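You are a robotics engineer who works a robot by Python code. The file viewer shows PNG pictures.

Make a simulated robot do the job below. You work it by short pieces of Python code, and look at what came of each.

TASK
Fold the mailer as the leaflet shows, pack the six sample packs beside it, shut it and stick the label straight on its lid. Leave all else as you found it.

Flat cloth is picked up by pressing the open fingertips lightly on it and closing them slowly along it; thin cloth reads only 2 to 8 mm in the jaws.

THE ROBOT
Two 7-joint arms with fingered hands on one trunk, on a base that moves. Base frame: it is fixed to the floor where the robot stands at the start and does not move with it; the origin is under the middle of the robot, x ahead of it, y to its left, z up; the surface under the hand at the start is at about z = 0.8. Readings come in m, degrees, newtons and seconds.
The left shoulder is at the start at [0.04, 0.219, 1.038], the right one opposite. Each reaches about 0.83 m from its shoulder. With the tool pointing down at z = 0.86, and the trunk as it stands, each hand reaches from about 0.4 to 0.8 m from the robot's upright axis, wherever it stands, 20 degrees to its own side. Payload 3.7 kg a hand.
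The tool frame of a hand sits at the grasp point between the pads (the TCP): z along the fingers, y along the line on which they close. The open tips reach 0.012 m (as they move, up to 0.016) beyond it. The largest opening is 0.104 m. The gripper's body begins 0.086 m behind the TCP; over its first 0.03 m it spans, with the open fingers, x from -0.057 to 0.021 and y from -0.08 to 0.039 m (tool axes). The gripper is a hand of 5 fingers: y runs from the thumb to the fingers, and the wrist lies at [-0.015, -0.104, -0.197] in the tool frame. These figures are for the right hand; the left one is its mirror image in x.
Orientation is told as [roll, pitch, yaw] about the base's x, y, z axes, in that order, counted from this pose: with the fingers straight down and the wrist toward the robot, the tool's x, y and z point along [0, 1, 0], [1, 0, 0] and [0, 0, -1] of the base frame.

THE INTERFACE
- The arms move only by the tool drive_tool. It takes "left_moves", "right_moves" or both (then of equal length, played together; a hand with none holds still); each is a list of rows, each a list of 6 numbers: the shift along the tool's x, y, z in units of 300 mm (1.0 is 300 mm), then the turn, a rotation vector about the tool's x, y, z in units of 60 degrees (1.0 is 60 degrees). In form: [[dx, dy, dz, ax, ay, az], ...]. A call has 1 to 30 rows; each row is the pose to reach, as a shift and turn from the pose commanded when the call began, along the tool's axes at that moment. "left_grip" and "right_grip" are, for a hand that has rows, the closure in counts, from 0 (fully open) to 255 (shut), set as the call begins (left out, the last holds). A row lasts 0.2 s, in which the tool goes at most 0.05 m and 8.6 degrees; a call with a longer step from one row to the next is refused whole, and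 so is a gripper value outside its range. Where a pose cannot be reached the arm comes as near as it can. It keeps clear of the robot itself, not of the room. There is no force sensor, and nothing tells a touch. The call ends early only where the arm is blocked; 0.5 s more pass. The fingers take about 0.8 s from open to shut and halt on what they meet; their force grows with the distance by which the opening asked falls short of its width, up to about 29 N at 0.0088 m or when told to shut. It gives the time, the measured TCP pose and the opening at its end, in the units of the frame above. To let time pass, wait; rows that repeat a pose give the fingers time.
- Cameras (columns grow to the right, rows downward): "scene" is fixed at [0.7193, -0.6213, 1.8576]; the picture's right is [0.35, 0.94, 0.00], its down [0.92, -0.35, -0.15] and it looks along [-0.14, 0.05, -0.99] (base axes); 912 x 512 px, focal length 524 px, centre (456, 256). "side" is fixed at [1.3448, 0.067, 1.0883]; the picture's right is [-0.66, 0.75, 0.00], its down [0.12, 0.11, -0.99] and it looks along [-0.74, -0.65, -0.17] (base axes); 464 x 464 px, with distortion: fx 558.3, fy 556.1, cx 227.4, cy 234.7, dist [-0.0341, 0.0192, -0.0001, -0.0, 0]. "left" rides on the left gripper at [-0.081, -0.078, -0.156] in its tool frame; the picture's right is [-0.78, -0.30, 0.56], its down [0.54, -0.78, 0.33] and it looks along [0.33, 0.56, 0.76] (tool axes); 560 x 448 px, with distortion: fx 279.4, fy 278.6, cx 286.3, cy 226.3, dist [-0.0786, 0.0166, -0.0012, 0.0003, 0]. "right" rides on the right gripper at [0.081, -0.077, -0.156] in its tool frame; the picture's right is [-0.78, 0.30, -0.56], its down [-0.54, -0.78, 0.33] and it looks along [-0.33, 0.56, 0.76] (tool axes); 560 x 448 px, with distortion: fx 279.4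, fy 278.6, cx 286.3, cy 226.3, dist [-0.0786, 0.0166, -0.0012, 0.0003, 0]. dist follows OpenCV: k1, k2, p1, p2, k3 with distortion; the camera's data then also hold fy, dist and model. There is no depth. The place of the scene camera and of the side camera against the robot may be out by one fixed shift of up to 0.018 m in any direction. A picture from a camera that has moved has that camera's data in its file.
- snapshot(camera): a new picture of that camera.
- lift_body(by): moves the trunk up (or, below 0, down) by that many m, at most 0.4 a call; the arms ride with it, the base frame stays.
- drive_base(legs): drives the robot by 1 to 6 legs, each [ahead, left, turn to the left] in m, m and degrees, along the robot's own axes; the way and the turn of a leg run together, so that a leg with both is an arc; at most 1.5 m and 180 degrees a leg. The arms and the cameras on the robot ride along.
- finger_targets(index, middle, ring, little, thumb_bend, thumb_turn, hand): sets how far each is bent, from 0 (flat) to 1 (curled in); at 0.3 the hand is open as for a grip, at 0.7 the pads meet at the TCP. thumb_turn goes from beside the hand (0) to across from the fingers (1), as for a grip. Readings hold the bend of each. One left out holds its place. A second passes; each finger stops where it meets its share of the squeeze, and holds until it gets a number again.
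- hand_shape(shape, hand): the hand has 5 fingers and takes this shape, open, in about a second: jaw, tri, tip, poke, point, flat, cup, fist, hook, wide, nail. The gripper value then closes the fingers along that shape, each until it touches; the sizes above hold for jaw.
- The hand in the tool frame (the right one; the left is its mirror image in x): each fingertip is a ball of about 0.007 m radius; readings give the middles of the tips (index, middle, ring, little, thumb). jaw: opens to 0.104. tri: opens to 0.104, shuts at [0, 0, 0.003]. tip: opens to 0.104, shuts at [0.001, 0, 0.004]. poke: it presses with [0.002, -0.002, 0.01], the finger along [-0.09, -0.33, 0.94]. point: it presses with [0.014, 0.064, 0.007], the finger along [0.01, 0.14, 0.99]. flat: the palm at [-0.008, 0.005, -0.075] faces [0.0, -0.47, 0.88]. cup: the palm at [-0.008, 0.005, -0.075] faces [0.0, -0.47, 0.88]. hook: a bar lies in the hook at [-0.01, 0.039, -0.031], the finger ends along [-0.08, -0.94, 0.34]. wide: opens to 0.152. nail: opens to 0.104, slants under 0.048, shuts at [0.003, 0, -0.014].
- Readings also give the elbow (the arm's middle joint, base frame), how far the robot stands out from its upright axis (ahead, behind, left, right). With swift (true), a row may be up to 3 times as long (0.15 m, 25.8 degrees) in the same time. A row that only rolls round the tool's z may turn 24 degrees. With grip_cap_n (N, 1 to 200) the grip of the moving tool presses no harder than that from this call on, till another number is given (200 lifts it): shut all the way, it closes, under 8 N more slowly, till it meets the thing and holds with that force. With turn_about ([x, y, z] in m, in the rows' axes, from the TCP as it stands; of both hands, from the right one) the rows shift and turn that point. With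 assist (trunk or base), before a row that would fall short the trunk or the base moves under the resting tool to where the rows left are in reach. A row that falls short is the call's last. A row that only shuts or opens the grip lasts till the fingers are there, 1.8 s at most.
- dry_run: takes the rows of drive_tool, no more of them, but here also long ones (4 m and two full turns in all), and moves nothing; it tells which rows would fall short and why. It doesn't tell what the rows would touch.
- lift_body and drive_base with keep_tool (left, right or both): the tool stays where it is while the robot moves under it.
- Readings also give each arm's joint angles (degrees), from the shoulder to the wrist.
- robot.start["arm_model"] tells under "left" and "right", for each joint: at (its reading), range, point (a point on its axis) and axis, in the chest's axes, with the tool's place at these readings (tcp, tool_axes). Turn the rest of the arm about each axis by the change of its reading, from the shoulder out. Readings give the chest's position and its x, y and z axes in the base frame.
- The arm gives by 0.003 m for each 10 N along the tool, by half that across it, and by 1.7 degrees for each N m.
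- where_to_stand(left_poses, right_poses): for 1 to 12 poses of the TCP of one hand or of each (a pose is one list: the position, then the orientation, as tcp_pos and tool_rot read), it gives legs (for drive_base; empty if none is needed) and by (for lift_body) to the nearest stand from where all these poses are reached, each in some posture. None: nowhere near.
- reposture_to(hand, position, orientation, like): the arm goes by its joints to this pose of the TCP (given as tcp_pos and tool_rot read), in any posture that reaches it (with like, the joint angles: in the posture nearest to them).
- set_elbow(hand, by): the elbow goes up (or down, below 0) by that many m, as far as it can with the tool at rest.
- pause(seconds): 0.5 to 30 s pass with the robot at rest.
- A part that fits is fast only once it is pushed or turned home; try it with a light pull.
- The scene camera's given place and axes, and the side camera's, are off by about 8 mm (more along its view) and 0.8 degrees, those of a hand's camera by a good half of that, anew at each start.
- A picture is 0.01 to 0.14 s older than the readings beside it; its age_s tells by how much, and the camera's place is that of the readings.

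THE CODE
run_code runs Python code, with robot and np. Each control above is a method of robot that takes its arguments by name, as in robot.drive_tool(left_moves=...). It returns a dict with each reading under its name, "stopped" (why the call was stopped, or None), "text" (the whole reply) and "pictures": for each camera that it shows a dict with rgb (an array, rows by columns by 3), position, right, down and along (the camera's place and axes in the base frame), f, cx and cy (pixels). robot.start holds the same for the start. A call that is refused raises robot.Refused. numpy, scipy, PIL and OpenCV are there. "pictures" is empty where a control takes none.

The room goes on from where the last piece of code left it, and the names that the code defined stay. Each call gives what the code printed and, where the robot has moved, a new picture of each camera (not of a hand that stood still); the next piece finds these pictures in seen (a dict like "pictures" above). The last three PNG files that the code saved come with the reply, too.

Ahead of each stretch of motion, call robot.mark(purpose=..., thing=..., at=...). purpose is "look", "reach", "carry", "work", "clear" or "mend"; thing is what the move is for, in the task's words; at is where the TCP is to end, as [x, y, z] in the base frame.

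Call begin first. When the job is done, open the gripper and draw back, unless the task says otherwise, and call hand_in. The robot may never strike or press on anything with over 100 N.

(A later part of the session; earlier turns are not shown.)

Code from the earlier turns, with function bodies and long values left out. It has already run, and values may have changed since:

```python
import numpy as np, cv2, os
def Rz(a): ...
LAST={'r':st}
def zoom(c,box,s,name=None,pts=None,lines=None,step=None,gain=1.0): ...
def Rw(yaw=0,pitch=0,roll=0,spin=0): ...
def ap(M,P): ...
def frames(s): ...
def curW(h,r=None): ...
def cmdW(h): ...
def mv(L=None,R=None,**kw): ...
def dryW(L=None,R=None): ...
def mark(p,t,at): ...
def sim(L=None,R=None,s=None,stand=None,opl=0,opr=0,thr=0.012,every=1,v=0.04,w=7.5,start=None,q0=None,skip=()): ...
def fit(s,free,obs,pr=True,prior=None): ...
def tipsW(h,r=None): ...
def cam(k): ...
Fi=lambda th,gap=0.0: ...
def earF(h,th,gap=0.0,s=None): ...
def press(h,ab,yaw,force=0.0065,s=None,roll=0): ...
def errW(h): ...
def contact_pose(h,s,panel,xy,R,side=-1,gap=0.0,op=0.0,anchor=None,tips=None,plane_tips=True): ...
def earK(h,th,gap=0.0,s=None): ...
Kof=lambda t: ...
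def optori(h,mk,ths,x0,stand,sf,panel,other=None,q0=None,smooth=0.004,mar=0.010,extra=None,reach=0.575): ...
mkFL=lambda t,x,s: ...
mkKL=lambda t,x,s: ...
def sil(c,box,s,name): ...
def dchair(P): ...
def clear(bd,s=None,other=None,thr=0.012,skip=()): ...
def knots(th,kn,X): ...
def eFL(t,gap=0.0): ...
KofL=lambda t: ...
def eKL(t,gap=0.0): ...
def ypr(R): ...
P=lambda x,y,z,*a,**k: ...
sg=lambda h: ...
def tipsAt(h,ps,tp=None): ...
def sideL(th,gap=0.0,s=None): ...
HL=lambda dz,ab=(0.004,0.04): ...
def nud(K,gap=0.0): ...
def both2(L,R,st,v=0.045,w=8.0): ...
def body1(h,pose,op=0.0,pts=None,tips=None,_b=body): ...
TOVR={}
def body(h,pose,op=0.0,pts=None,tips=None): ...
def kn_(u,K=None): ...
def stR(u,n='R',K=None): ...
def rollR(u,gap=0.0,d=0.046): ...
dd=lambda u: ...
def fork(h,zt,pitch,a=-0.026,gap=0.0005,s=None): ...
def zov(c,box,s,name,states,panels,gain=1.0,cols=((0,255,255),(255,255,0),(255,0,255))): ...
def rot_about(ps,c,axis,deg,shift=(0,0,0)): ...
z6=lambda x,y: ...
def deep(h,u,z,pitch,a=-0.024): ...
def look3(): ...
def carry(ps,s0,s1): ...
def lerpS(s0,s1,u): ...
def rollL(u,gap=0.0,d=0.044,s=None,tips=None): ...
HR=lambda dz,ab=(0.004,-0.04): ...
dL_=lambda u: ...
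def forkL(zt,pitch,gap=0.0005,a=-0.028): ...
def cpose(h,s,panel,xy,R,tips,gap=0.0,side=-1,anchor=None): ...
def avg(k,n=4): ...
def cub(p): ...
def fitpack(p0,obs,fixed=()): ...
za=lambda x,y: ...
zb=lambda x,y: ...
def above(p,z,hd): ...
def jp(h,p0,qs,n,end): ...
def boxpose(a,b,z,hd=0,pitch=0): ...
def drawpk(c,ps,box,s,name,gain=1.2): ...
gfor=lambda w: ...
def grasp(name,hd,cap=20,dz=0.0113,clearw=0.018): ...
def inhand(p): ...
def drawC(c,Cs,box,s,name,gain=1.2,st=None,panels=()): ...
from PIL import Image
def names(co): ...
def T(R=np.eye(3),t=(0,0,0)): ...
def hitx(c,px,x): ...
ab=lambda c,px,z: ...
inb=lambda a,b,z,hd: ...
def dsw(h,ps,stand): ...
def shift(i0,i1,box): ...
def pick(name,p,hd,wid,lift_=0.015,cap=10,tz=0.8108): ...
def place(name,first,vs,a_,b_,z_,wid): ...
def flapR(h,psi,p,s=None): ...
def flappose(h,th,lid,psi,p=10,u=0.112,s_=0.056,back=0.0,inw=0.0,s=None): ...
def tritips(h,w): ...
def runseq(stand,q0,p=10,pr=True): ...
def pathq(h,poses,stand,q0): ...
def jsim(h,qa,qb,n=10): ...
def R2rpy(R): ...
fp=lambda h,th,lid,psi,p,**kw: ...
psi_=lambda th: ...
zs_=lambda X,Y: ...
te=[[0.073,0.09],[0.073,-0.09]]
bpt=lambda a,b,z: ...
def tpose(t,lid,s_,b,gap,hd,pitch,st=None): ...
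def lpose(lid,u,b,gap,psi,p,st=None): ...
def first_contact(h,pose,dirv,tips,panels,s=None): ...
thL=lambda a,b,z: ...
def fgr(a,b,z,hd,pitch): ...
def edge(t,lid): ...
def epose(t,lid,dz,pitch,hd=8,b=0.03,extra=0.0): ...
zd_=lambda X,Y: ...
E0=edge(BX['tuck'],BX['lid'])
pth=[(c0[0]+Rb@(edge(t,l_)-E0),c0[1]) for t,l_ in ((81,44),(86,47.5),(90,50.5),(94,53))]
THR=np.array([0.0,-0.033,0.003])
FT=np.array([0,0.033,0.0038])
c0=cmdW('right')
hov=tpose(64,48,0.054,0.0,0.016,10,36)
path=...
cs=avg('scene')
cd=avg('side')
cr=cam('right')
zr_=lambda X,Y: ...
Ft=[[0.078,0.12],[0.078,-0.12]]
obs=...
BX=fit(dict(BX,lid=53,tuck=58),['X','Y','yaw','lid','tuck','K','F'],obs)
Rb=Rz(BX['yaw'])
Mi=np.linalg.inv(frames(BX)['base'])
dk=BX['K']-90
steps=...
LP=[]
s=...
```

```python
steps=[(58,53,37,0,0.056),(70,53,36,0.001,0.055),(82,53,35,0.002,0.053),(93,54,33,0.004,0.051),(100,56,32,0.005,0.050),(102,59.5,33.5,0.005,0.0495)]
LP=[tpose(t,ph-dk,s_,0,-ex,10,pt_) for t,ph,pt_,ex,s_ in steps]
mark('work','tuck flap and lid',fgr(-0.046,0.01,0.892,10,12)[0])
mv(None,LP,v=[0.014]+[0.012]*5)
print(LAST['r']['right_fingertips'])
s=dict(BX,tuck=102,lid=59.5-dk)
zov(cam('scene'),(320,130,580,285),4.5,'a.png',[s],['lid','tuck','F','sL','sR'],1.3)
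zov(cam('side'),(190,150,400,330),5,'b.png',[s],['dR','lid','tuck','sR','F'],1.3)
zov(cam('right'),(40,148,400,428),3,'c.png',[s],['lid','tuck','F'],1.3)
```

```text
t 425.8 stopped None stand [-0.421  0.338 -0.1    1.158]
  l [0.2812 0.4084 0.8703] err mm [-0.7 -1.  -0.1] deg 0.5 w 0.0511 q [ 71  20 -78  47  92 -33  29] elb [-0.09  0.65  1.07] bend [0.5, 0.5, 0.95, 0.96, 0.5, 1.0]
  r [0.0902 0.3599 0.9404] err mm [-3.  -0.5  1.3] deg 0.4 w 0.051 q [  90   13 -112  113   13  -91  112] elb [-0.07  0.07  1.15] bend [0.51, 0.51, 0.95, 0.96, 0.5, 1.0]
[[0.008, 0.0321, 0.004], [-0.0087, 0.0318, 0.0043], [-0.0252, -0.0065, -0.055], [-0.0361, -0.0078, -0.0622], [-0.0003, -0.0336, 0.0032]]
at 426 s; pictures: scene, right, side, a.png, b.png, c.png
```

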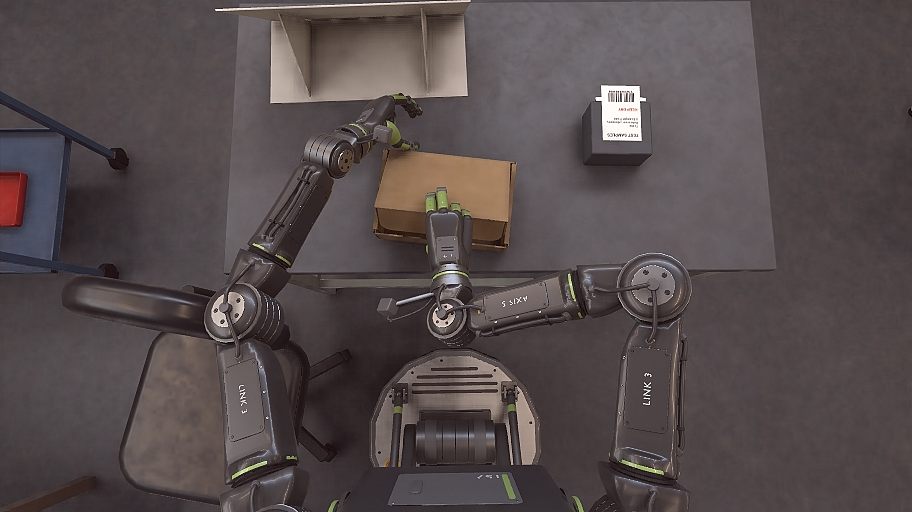

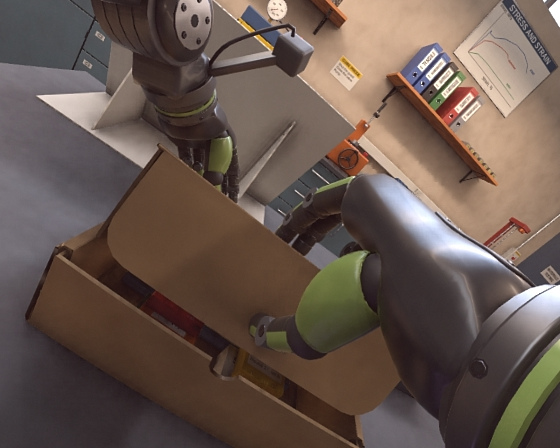

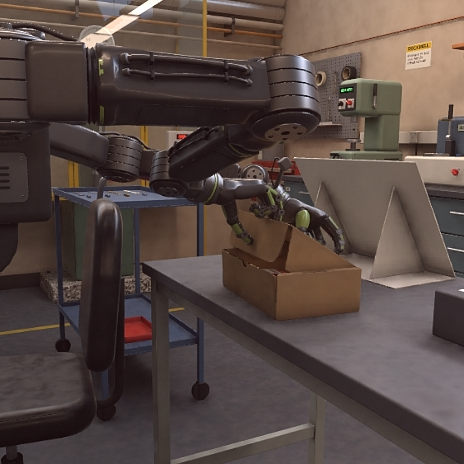

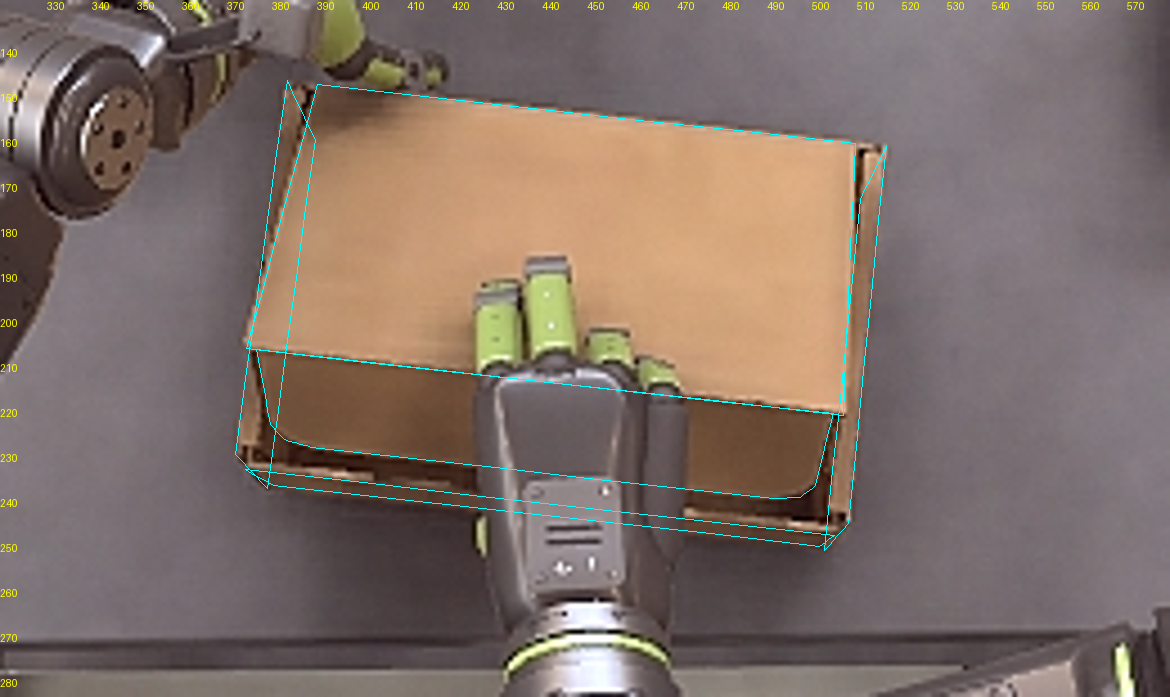

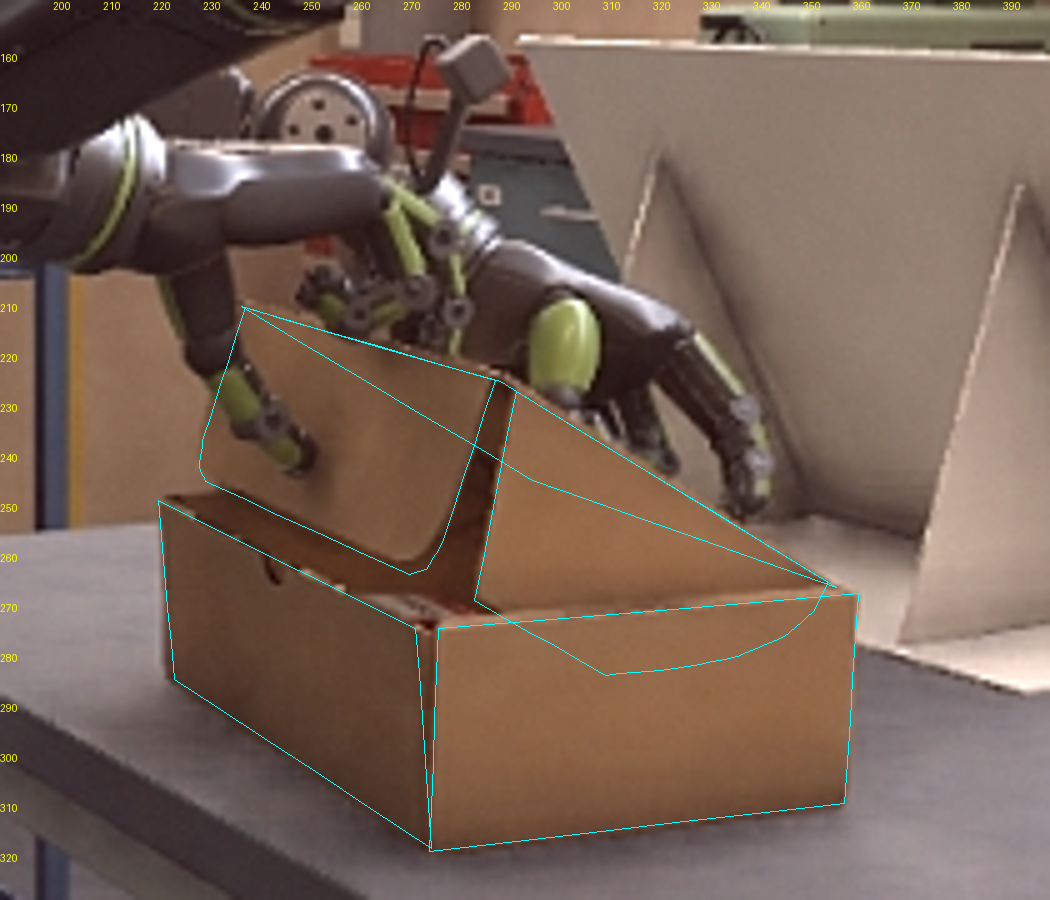

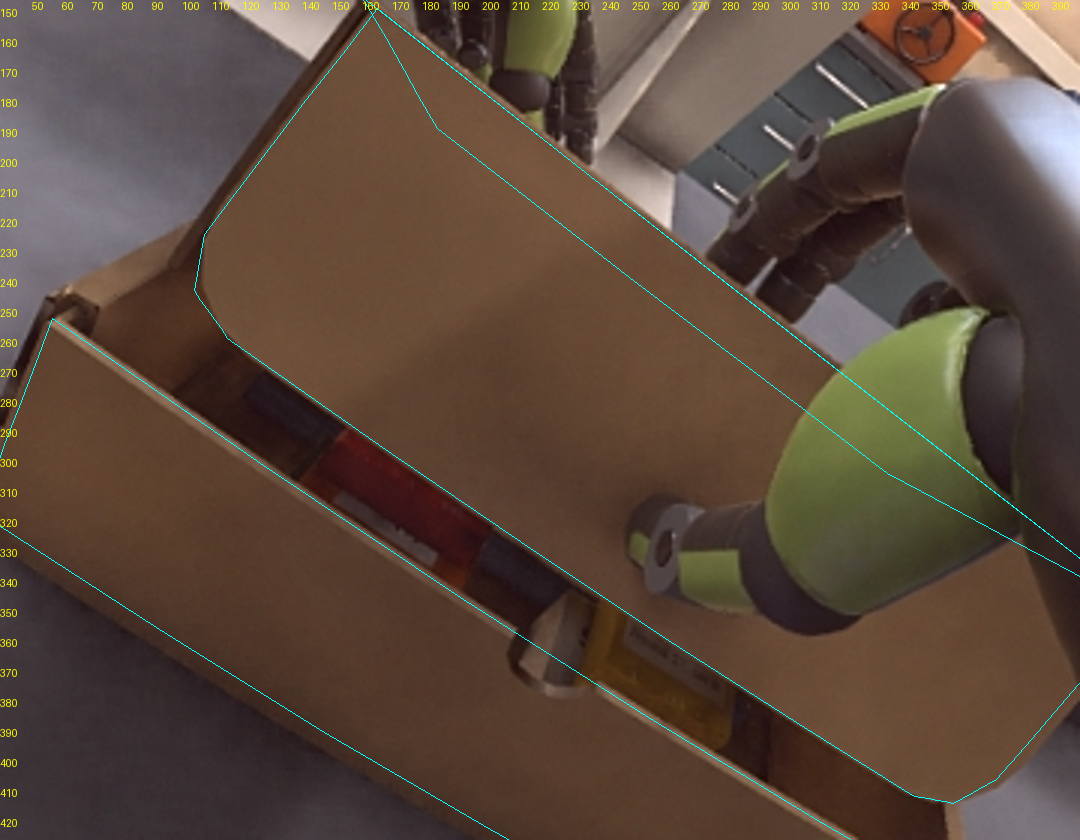

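```python
import time
print(BX)
print(curW('right'),curW('left'))
```

```text
{'X': np.float64(0.14097725724389018), 'Y': np.float64(0.34971685815671066), 'yaw': np.float64(352.67942089846207), 'z': 0.805, 'F': np.float64(84.25993233693848), 'K': np.float64(88.78626498374537), 'lid': np.float64(54.24740092341294), 'tuck': np.float64(58.15348929396927), 'dL': 89, 'dR': 89, 'eFL': 90, 'eFR': 90, 'eKL': 90, 'eKR': 90, 'sL': 88, 'sR': 88, 'rL': 92, 'rR': 92, 'iL': 88, 'iR': 88}
(array([0.0902, 0.3599, 0.9404]), array([[-0.0444,  0.8369,  0.5456],
       [ 0.999 ,  0.038 ,  0.023 ],
       [-0.0015,  0.5461, -0.8377]])) (array([0.2812, 0.4084, 0.8703]), array([[-0.0115,  0.9999,  0.0023],
       [ 0.7879,  0.0105, -0.6157],
       [-0.6157, -0.0052, -0.788 ]]))
at 426 s; pictures: none, as the robot has not moved
```

```python
for k in ['scene','side','left','right']:
    print(k, 'ok')
cs=avg('scene');cd=avg('side');cl=avg('left');cr=avg('right')
st=dict(BX,lid=60.7,tuck=102)
zoom(cs,(300,150,640,400),3,'a.png')
zoom(cd,(0,0,464,464),2,'b.png')
Image.fromarray(np.hstack([cl['rgb'],cr['rgb']])).save('c.png')
print(LAST['r']['text'])
```

```text
scene ok
side ok
left ok
right ok
time_s: 425.8
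left_tcp_pos: [0.3148, -0.5546, 0.8703]
left_tool_rot: [-38.0, 0.3, 160.0]
left_width: 0.0511
left_shape: tri
left_bend: [0.5, 0.5, 0.95, 0.96, 0.5, 1.0]
left_fingertips: [[-0.0087, 0.0329, 0.0043], [0.0081, 0.0326, 0.0034], [0.0247, -0.0066, -0.0546], [0.0358, -0.0078, -0.0618], [0.0003, -0.0331, 0.0022]]
left_joint angles: [71.3, 20.5, -77.8, 47.1, 91.6, -33.3, 29.0]
left_elbow: [0.5802, -0.9117, 1.0678]
right_tcp_pos: [0.5107, -0.5764, 0.9404]
right_tool_rot: [-0.1, -33.1, 162.0]
right_width: 0.051
right_shape: tri
right_bend: [0.51, 0.51, 0.95, 0.96, 0.5, 1.0]
right_fingertips: [[0.008, 0.0321, 0.004], [-0.0087, 0.0318, 0.0043], [-0.0252, -0.0065, -0.055], [-0.0361, -0.0078, -0.0622], [-0.0003, -0.0336, 0.0032]]
right_joint angles: [90.4, 13.0, -112.1, 113.1, 13.0, -91.2, 112.1]
right_elbow: [0.7623, -0.3561, 1.1537]
right joints allow a turn about the tool's z of: [70.0, -200.0]
trunk travel left (down, up): [-0.395, 0.077]
robot x, y, heading: [1.0011, -0.7377, 159.3]
stands out: [0.772, 0.346, 0.383, 0.338]
chest position: [0.9975, -0.7355, 1.1584]
chest axes: [[-0.9361, 0.3517, -0.0023], [-0.3517, -0.9361, -0.0005], [-0.0024, 0.0003, 1.0]]
at 426 s; pictures: a.png, b.png, c.png
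```

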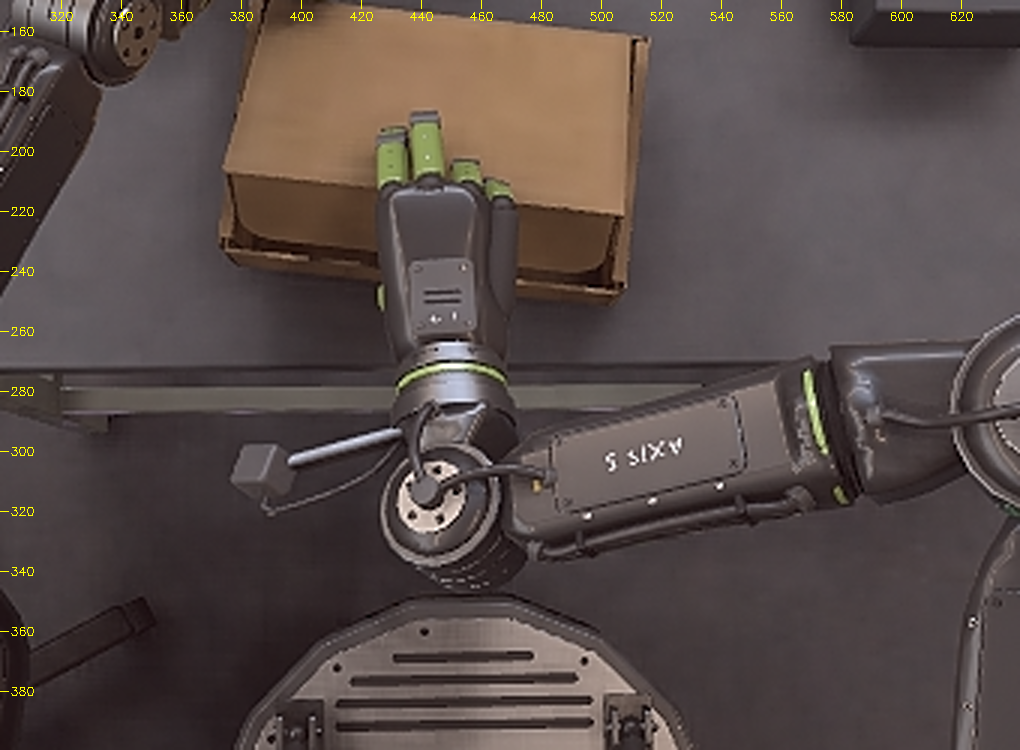

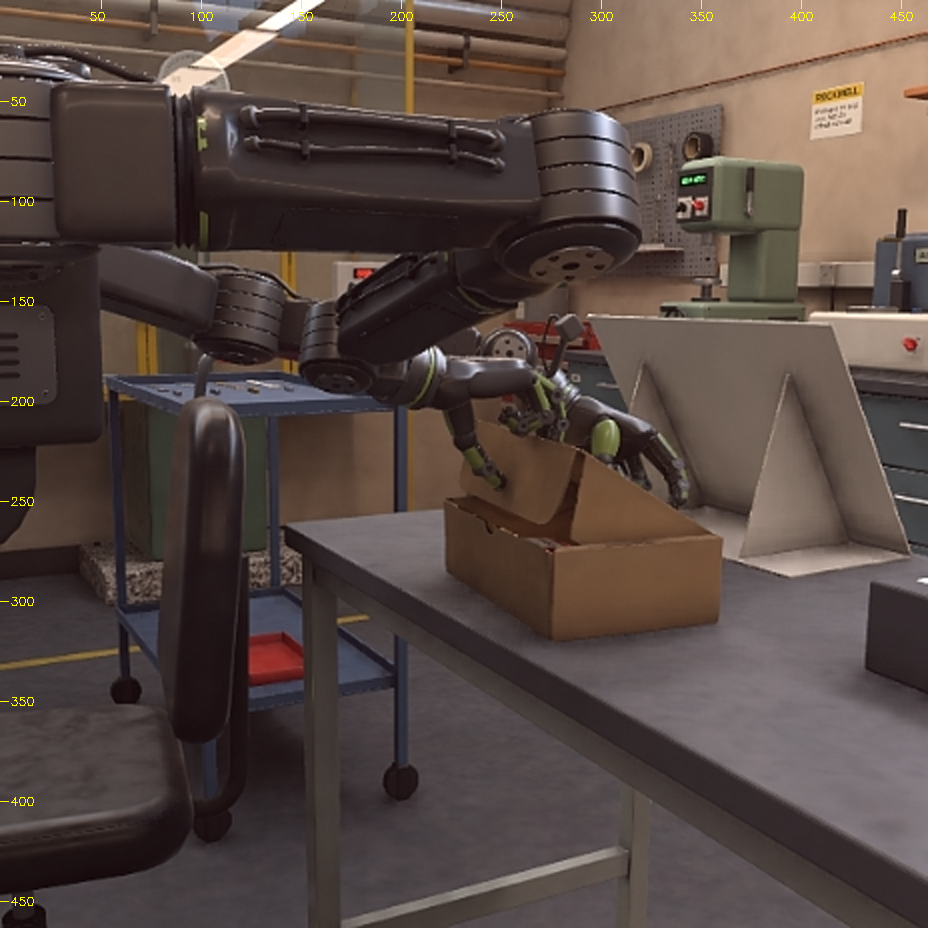

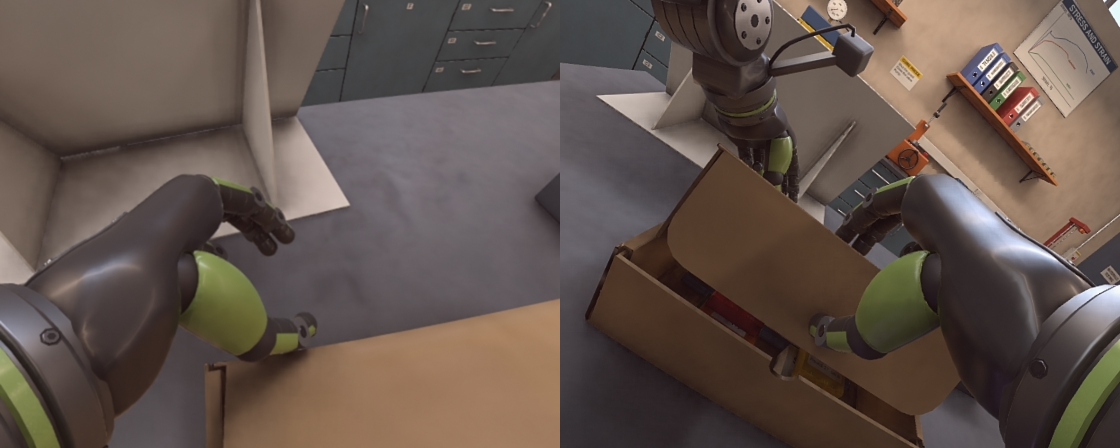

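```python
print(dk)
Bi=np.linalg.inv(frames(BX)['base'])
def inb(p): 
    q=ap(Bi,p)[0];return (q+[0,0,0.805]).round(4)
for ph in [59.5,62,65,67.5,70,75,80,85,90]:
    ps=tpose(102,ph-dk,0.049,0,-0.005,10,ph-26)
    M=frames(dict(BX,tuck=102,lid=ph-dk))
    ft=ps[0]+ps[1]@FT; th=ps[0]+ps[1]@THR
    print(ph,'edge',edge(102,ph-dk).round(4),'thumb',inb(th),'fing',inb(ft),'fing in lid',ap(np.linalg.inv(M['lid']),ft)[0].round(4),'hinge',inb(ap(M['tuck'],[0,0,0])[0]))
print(inb(tipsW('right')[4]),inb(tipsW('right')[0]),inb(tipsW('right')[1]))
print([inb(t) for t in tipsW('left')])
zov(cd,(200,190,380,330),5,'a.png',[dict(BX,lid=60.7,tuck=102)],['tuck','lid','F'],gain=1.6)
zov(cr,(0,120,420,448),2.4,'b.png',[dict(BX,lid=60.7,tuck=102)],['tuck','lid','F'],gain=1.8)
```

```text
-1.2137350162546312
59.5 edge [-0.0784 -0.      0.895 ] thumb [-0.0741 -0.      0.9188] fing [-0.0194  0.0096  0.9546] fing in lid [ 0.1243  0.0096 -0.0099] hinge [-0.0552 -0.      0.9642]
62 edge [-0.0787 -0.      0.8879] thumb [-0.0755 -0.      0.912 ] fing [-0.0224  0.0094  0.9501] fing in lid [ 0.1243  0.0094 -0.0099] hinge [-0.0586 -0.      0.9581]
65 edge [-0.0788 -0.      0.8795] thumb [-0.0768 -0.      0.9036] fing [-0.0258  0.009   0.9446] fing in lid [ 0.1243  0.009  -0.01  ] hinge [-0.0624 -0.      0.9506]
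67.5 edge [-0.0785 -0.      0.8724] thumb [-0.0775 -0.      0.8967] fing [-0.0283  0.0087  0.9398] fing in lid [ 0.1243  0.0087 -0.01  ] hinge [-0.0652  0.      0.9442]
70 edge [-0.0779 -0.      0.8654] thumb [-0.078  -0.      0.8897] fing [-0.0307  0.0083  0.9349] fing in lid [ 0.1243  0.0083 -0.0101] hinge [-0.0677 -0.      0.9377]
75 edge [-0.0757 -0.      0.8515] thumb [-0.078   0.      0.8756] fing [-0.0347  0.0076  0.9249] fing in lid [ 0.1242  0.0076 -0.0101] hinge [-0.0719 -0.      0.9244]
80 edge [-0.0724 -0.      0.8378] thumb [-0.0767  0.      0.8617] fing [-0.0379  0.0068  0.9146] fing in lid [ 0.1242  0.0068 -0.0102] hinge [-0.0749  0.      0.9108]
85 edge [-0.0678 -0.      0.8245] thumb [-0.0742 -0.      0.8479] fing [-0.0401  0.006   0.904 ] fing in lid [ 0.1241  0.006  -0.0103] hinge [-0.0767 -0.      0.8969]
90 edge [-0.0622 -0.      0.8116] thumb [-0.0706 -0.      0.8343] fing [-0.0414  0.0051  0.8933] fing in lid [ 0.124   0.0051 -0.0103] hinge [-0.0773 -0.      0.883 ]
[-0.0777 -0.0013  0.9194] [-0.0244  0.0165  0.9546] [-0.0217 -0.      0.9542]
[array([0.1655, 0.0712, 0.8721]), array([0.1633, 0.0848, 0.8625]), array([0.1179, 0.1277, 0.8982]), array([0.1149, 0.1406, 0.897 ]), array([0.099 , 0.0704, 0.8686])]
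at 426 s; pictures: a.png, b.png
```

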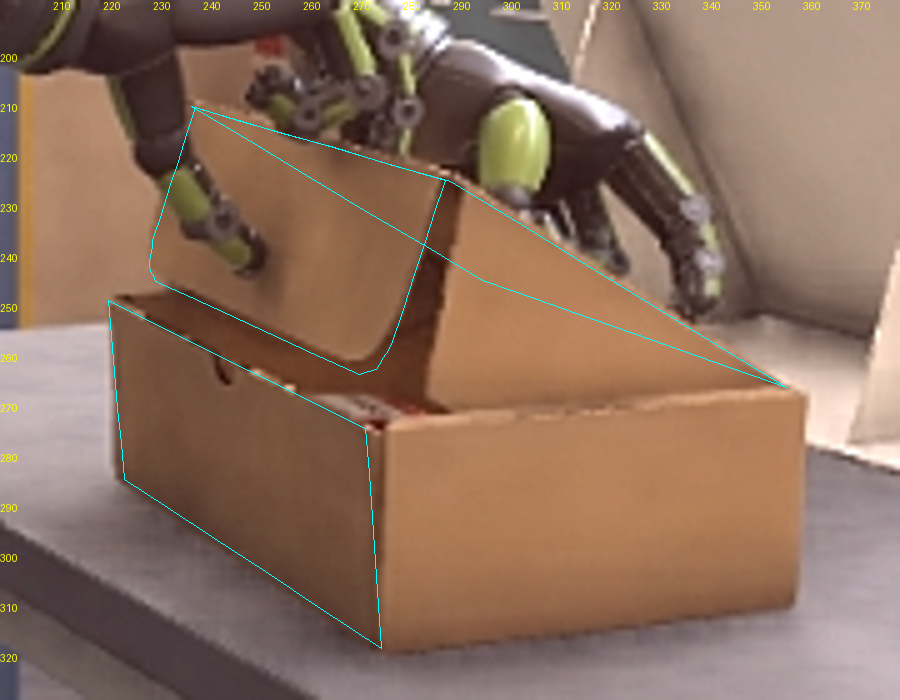

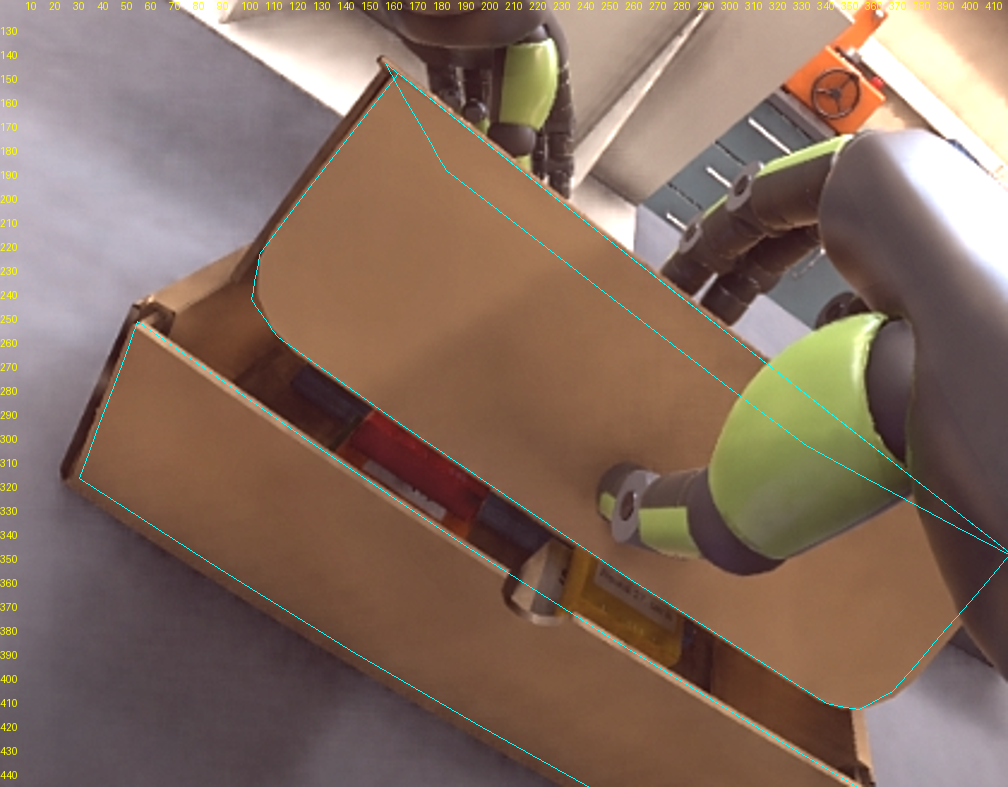

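```python
LP2=[tpose(102,ph-dk,0.049,0,-0.005,10,ph-26) for ph in (62,65,67.5)]
mark('work','tuck flap and lid',LP2[-1][0])
r=mv(R=LP2,v=0.008,w=3)
cd=avg('side');cr=avg('right')
st=dict(BX,lid=67.5-dk,tuck=102)
zov(cd,(200,190,380,330),5,'a.png',[st],['tuck','lid','F'],gain=1.6)
zov(cr,(0,120,420,448),2.4,'b.png',[st],['tuck','lid','F'],gain=1.8)
print(inb(tipsW('right')[4]),inb(tipsW('right')[0]),inb(tipsW('right')[1]))
```

```text
t 427.0 stopped None stand [-0.422  0.338 -0.1    1.158]
  l [0.2812 0.4085 0.8705] err mm [-0.7 -0.9  0.1] deg 0.5 w 0.0524 q [ 71  20 -78  47  92 -33  29] elb [-0.09  0.65  1.07] bend [0.5, 0.5, 0.95, 0.96, 0.52, 1.0]
  r [0.0834 0.3616 0.9212] err mm [-3.4  0.9  0.4] deg 0.4 w 0.0495 q [  86   11 -118  112    1  -97  117] elb [-0.07  0.08  1.13] bend [0.5, 0.51, 0.95, 0.96, 0.51, 1.0]
[-0.0809  0.0009  0.898 ] [-0.0332  0.0179  0.9396] [-0.0308  0.0004  0.9389]
at 427 s; pictures: scene, right, side, a.png, b.png
```

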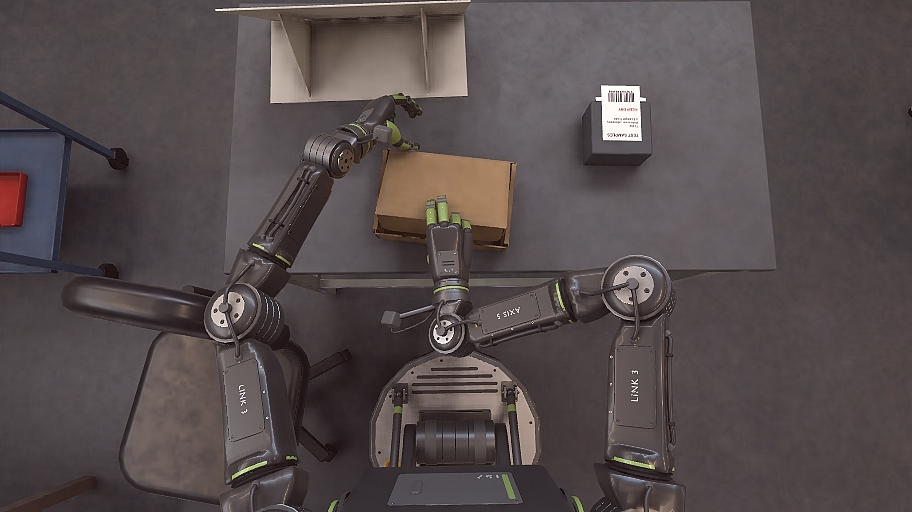

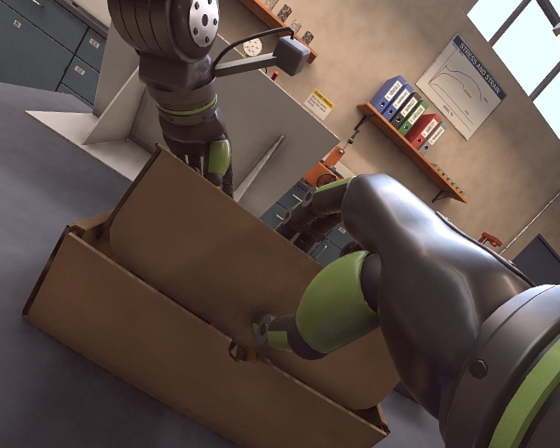

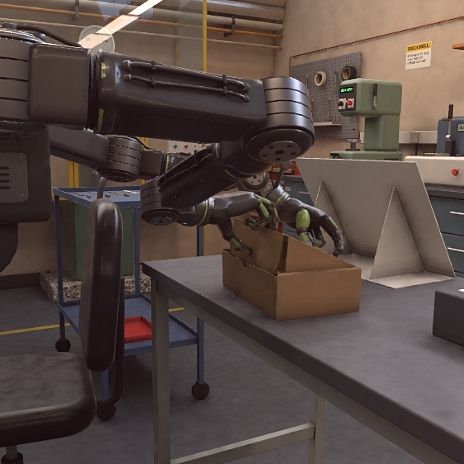

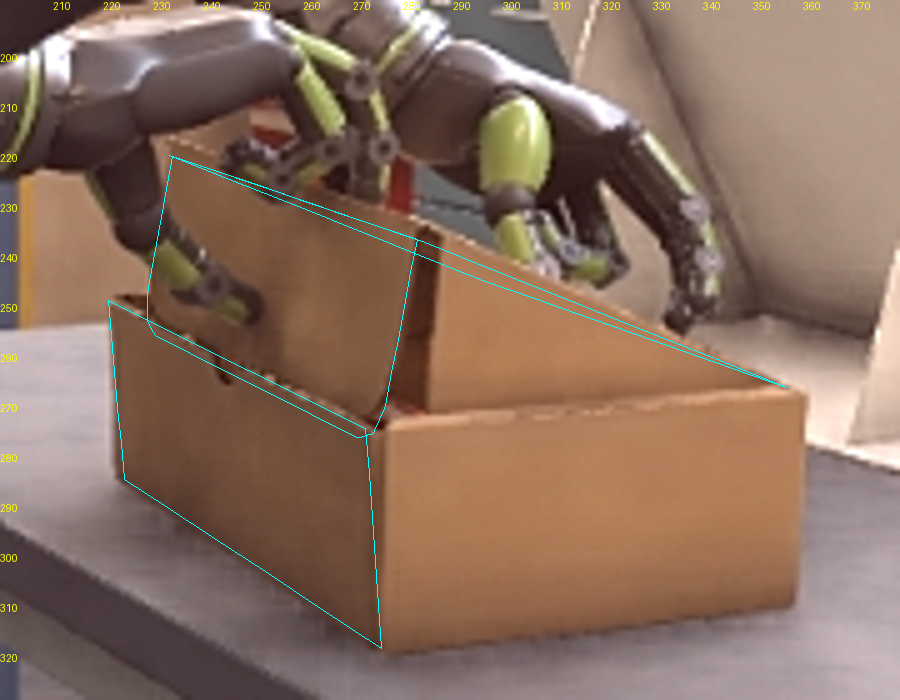

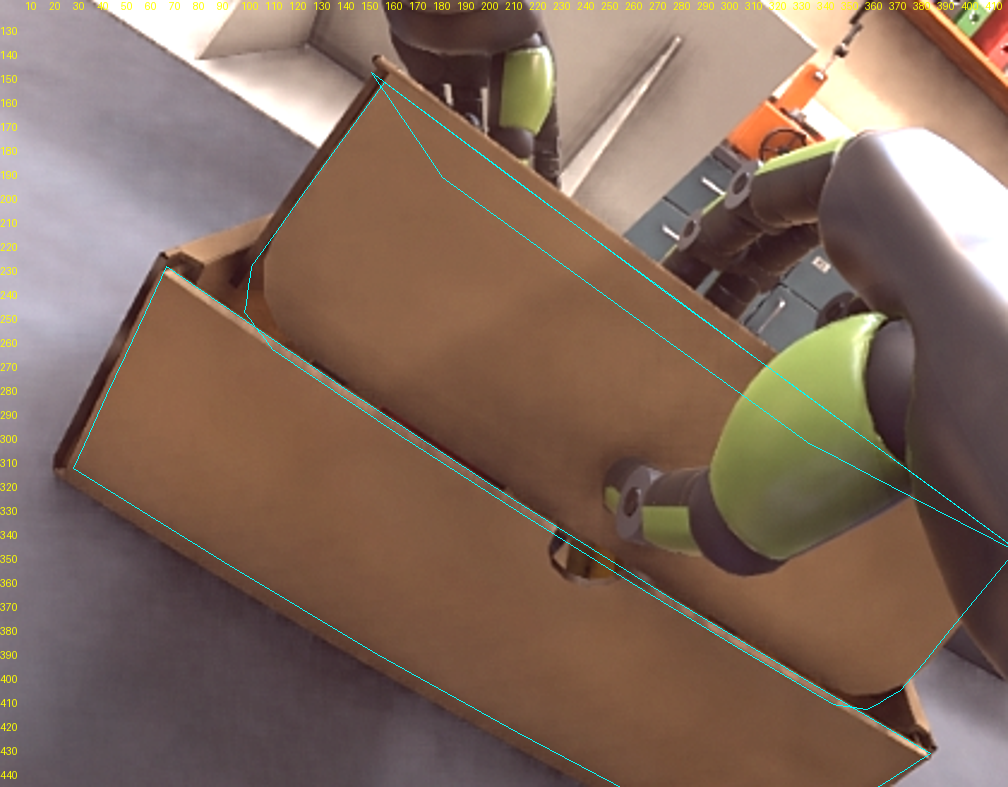

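```python
def lidf(ph,u,b,gap,hd,pitch):
    R_=Rw(yaw=BX['yaw']+hd,pitch=pitch);M=frames(dict(BX,lid=ph-dk))
    return (ap(M['lid'],[u,b,-(0.0085+gap)])[0]-R_@FT,R_)
LP3=[lidf(70,0.126,0.008,0.001,10,34),lidf(73,0.128,0.008,0.001,10,26),lidf(77,0.130,0.008,0.001,10,19),lidf(82,0.131,0.008,0.001,10,14)]
for ps in LP3: print(inb(ps[0]+ps[1]@FT),inb(ps[0]+ps[1]@THR))
sim(R=LP3+[lidf(91,0.131,0.008,0,10,12)],s=lambda t:dict(BX,lid=67.5+t*23.5-dk,tuck=95),v=0.01,w=5,skip=('lid','tuck')) if 0 else None
q=sim(R=LP3+[lidf(91,0.131,0.008,0,10,12)],s=dict(BX,lid=90-dk,tuck=90),v=0.01)
```

```text
[-0.0325  0.008   0.935 ] [-0.0868 -0.0016  0.8988]
[-0.037   0.008   0.9295] [-0.0957 -0.0024  0.9013]
[-0.0419  0.008   0.9215] [-0.1036 -0.0029  0.9008]
[-0.0458  0.008   0.9106] [-0.109  -0.0032  0.8954]
0 r [0.08 0.36 0.92] [  87   13 -114  113    8  -93  113] F/tip:9 lid/tip:10 tuck/tip:10
1 r [0.077 0.361 0.919] [  87   14 -111  114   13  -91  111] F/tip:10
2 r [0.074 0.361 0.918] [  87   14 -109  113   17  -90  108] F/tip:12
3 r [0.068 0.361 0.914] [  88   15 -106  112   26  -87  105] 
4 r [0.064 0.362 0.906] [  87   15 -104  111   31  -85  102] 
5 r [0.063 0.362 0.9  ] [  86   15 -104  110   31  -85  102] 
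6 r [0.062 0.362 0.893] [  85   15 -104  110   31  -84  102] lid/tip:5
7 r [0.061 0.362 0.886] [  84   15 -103  109   30  -84  101] lid/tip:-2
at 427 s; pictures: none, as the robot has not moved
```

```python
mark('work','lid',LP3[-1][0])
r=mv(R=LP3,v=0.008,w=4.5)
cd=avg('side');cr=avg('right')
st=dict(BX,lid=82-dk,tuck=90)
zov(cd,(200,190,380,330),5,'a.png',[st],['tuck','lid','F'],gain=1.6)
zov(cr,(0,60,420,448),2.2,'b.png',[st],['tuck','lid','F'],gain=1.8)
print(inb(tipsW('right')[4]),inb(tipsW('right')[0]),inb(tipsW('right')[1]))
```

```text
t 429.1 stopped None stand [-0.421  0.338 -0.1    1.159]
  l [0.2818 0.4076 0.8693] err mm [-0.1 -1.8 -1.1] deg 0.4 w 0.0524 q [ 71  21 -78  48  91 -33  29] elb [-0.1   0.65  1.07] bend [0.5, 0.5, 0.95, 0.96, 0.52, 1.0]
  r [0.0615 0.3624 0.9065] err mm [-2.2  0.4  0.2] deg 0.3 w 0.0494 q [  88   15 -104  111   32  -86  104] elb [-0.07  0.06  1.14] bend [0.52, 0.51, 0.95, 0.96, 0.51, 1.0]
[-0.1116 -0.0029  0.8956] [-0.0524  0.0156  0.9103] [-0.0475 -0.001   0.9103]
at 429 s; pictures: scene, right, side, a.png, b.png
```

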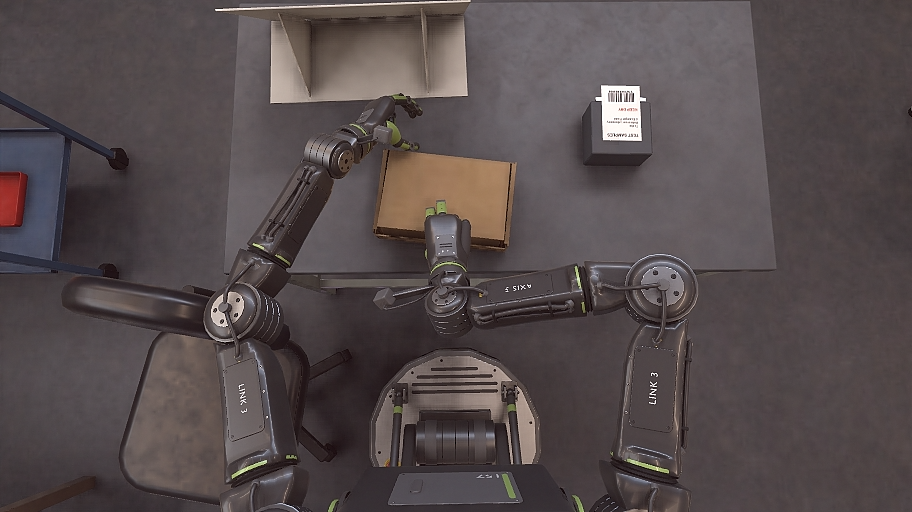

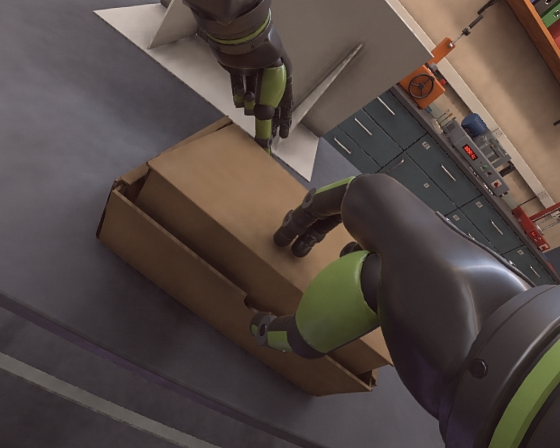

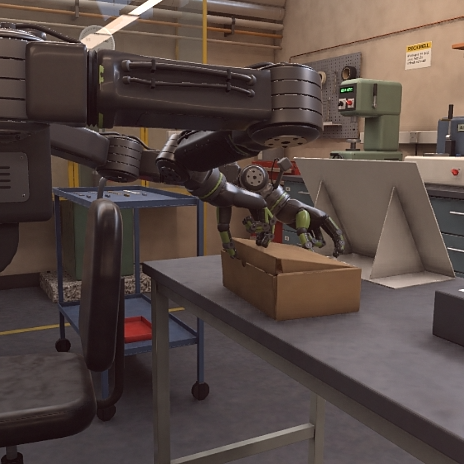

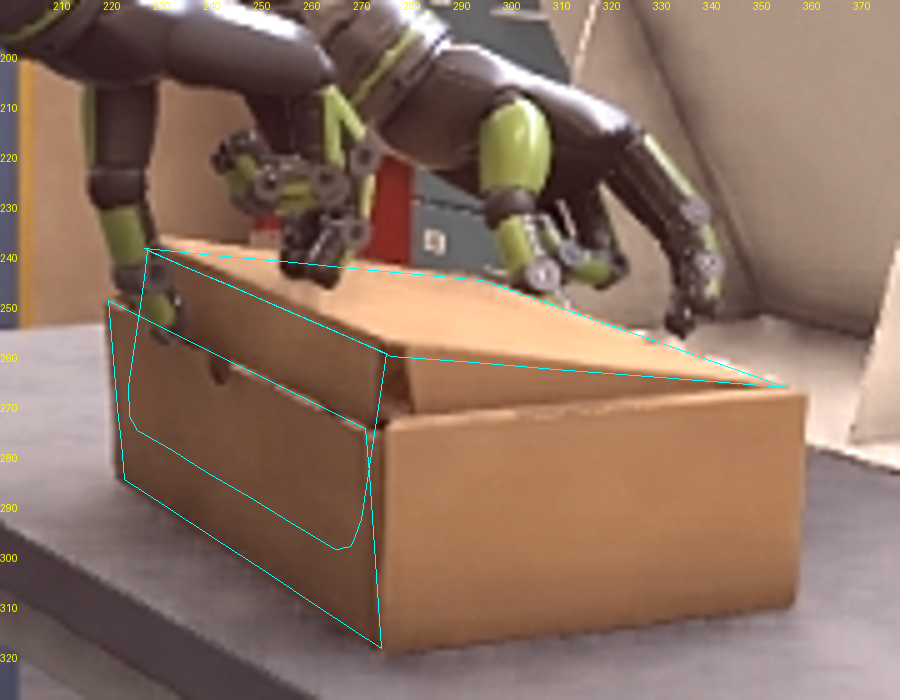

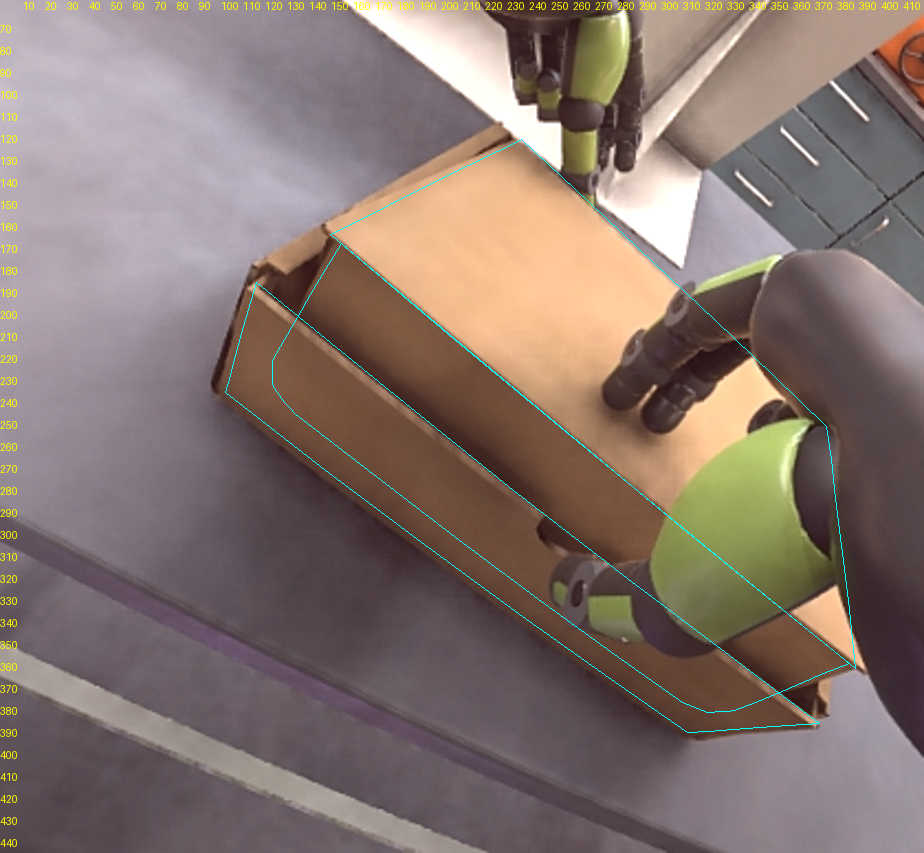

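```python
LP4=[lidf(87,0.134,0.008,0.0,10,12),lidf(91.5,0.135,0.008,0.0,10,12)]
print([inb(ps[0]+ps[1]@FT) for ps in LP4])
mark('work','lid',LP4[-1][0])
r=mv(R=LP4,v=[0.008,0.005],w=4.5)
cd=avg('side');cr=avg('right')
st=dict(BX,lid=90-dk,tuck=90)
zov(cd,(200,190,380,330),5,'a.png',[st],['lid','F'],gain=1.6)
zov(cr,(0,60,420,448),2.2,'b.png',[st],['lid','F'],gain=1.8)
print(inb(tipsW('right')[4]),inb(tipsW('right')[0]),inb(tipsW('right')[1]))
```

```text
[array([-0.0507,  0.008 ,  0.8985]), array([-0.0525,  0.008 ,  0.8879])]
t 430.4 stopped None stand [-0.421  0.338 -0.1    1.159]
  l [0.2819 0.4078 0.8695] err mm [ 0.1 -1.6 -0.9] deg 0.4 w 0.0522 q [ 71  21 -78  48  91 -33  29] elb [-0.1   0.65  1.07] bend [0.5, 0.5, 0.95, 0.96, 0.52, 1.0]
  r [0.0555 0.3632 0.8858] err mm [-1.4  0.4  1. ] deg 0.2 w 0.0504 q [  86   15 -105  110   31  -84  103] elb [-0.07  0.06  1.13] bend [0.51, 0.51, 0.95, 0.96, 0.51, 1.0]
[-0.1181 -0.0032  0.8761] [-0.0558  0.0171  0.8889] [-0.053  -0.0017  0.8885]
at 430 s; pictures: scene, right, side, a.png, b.png
```

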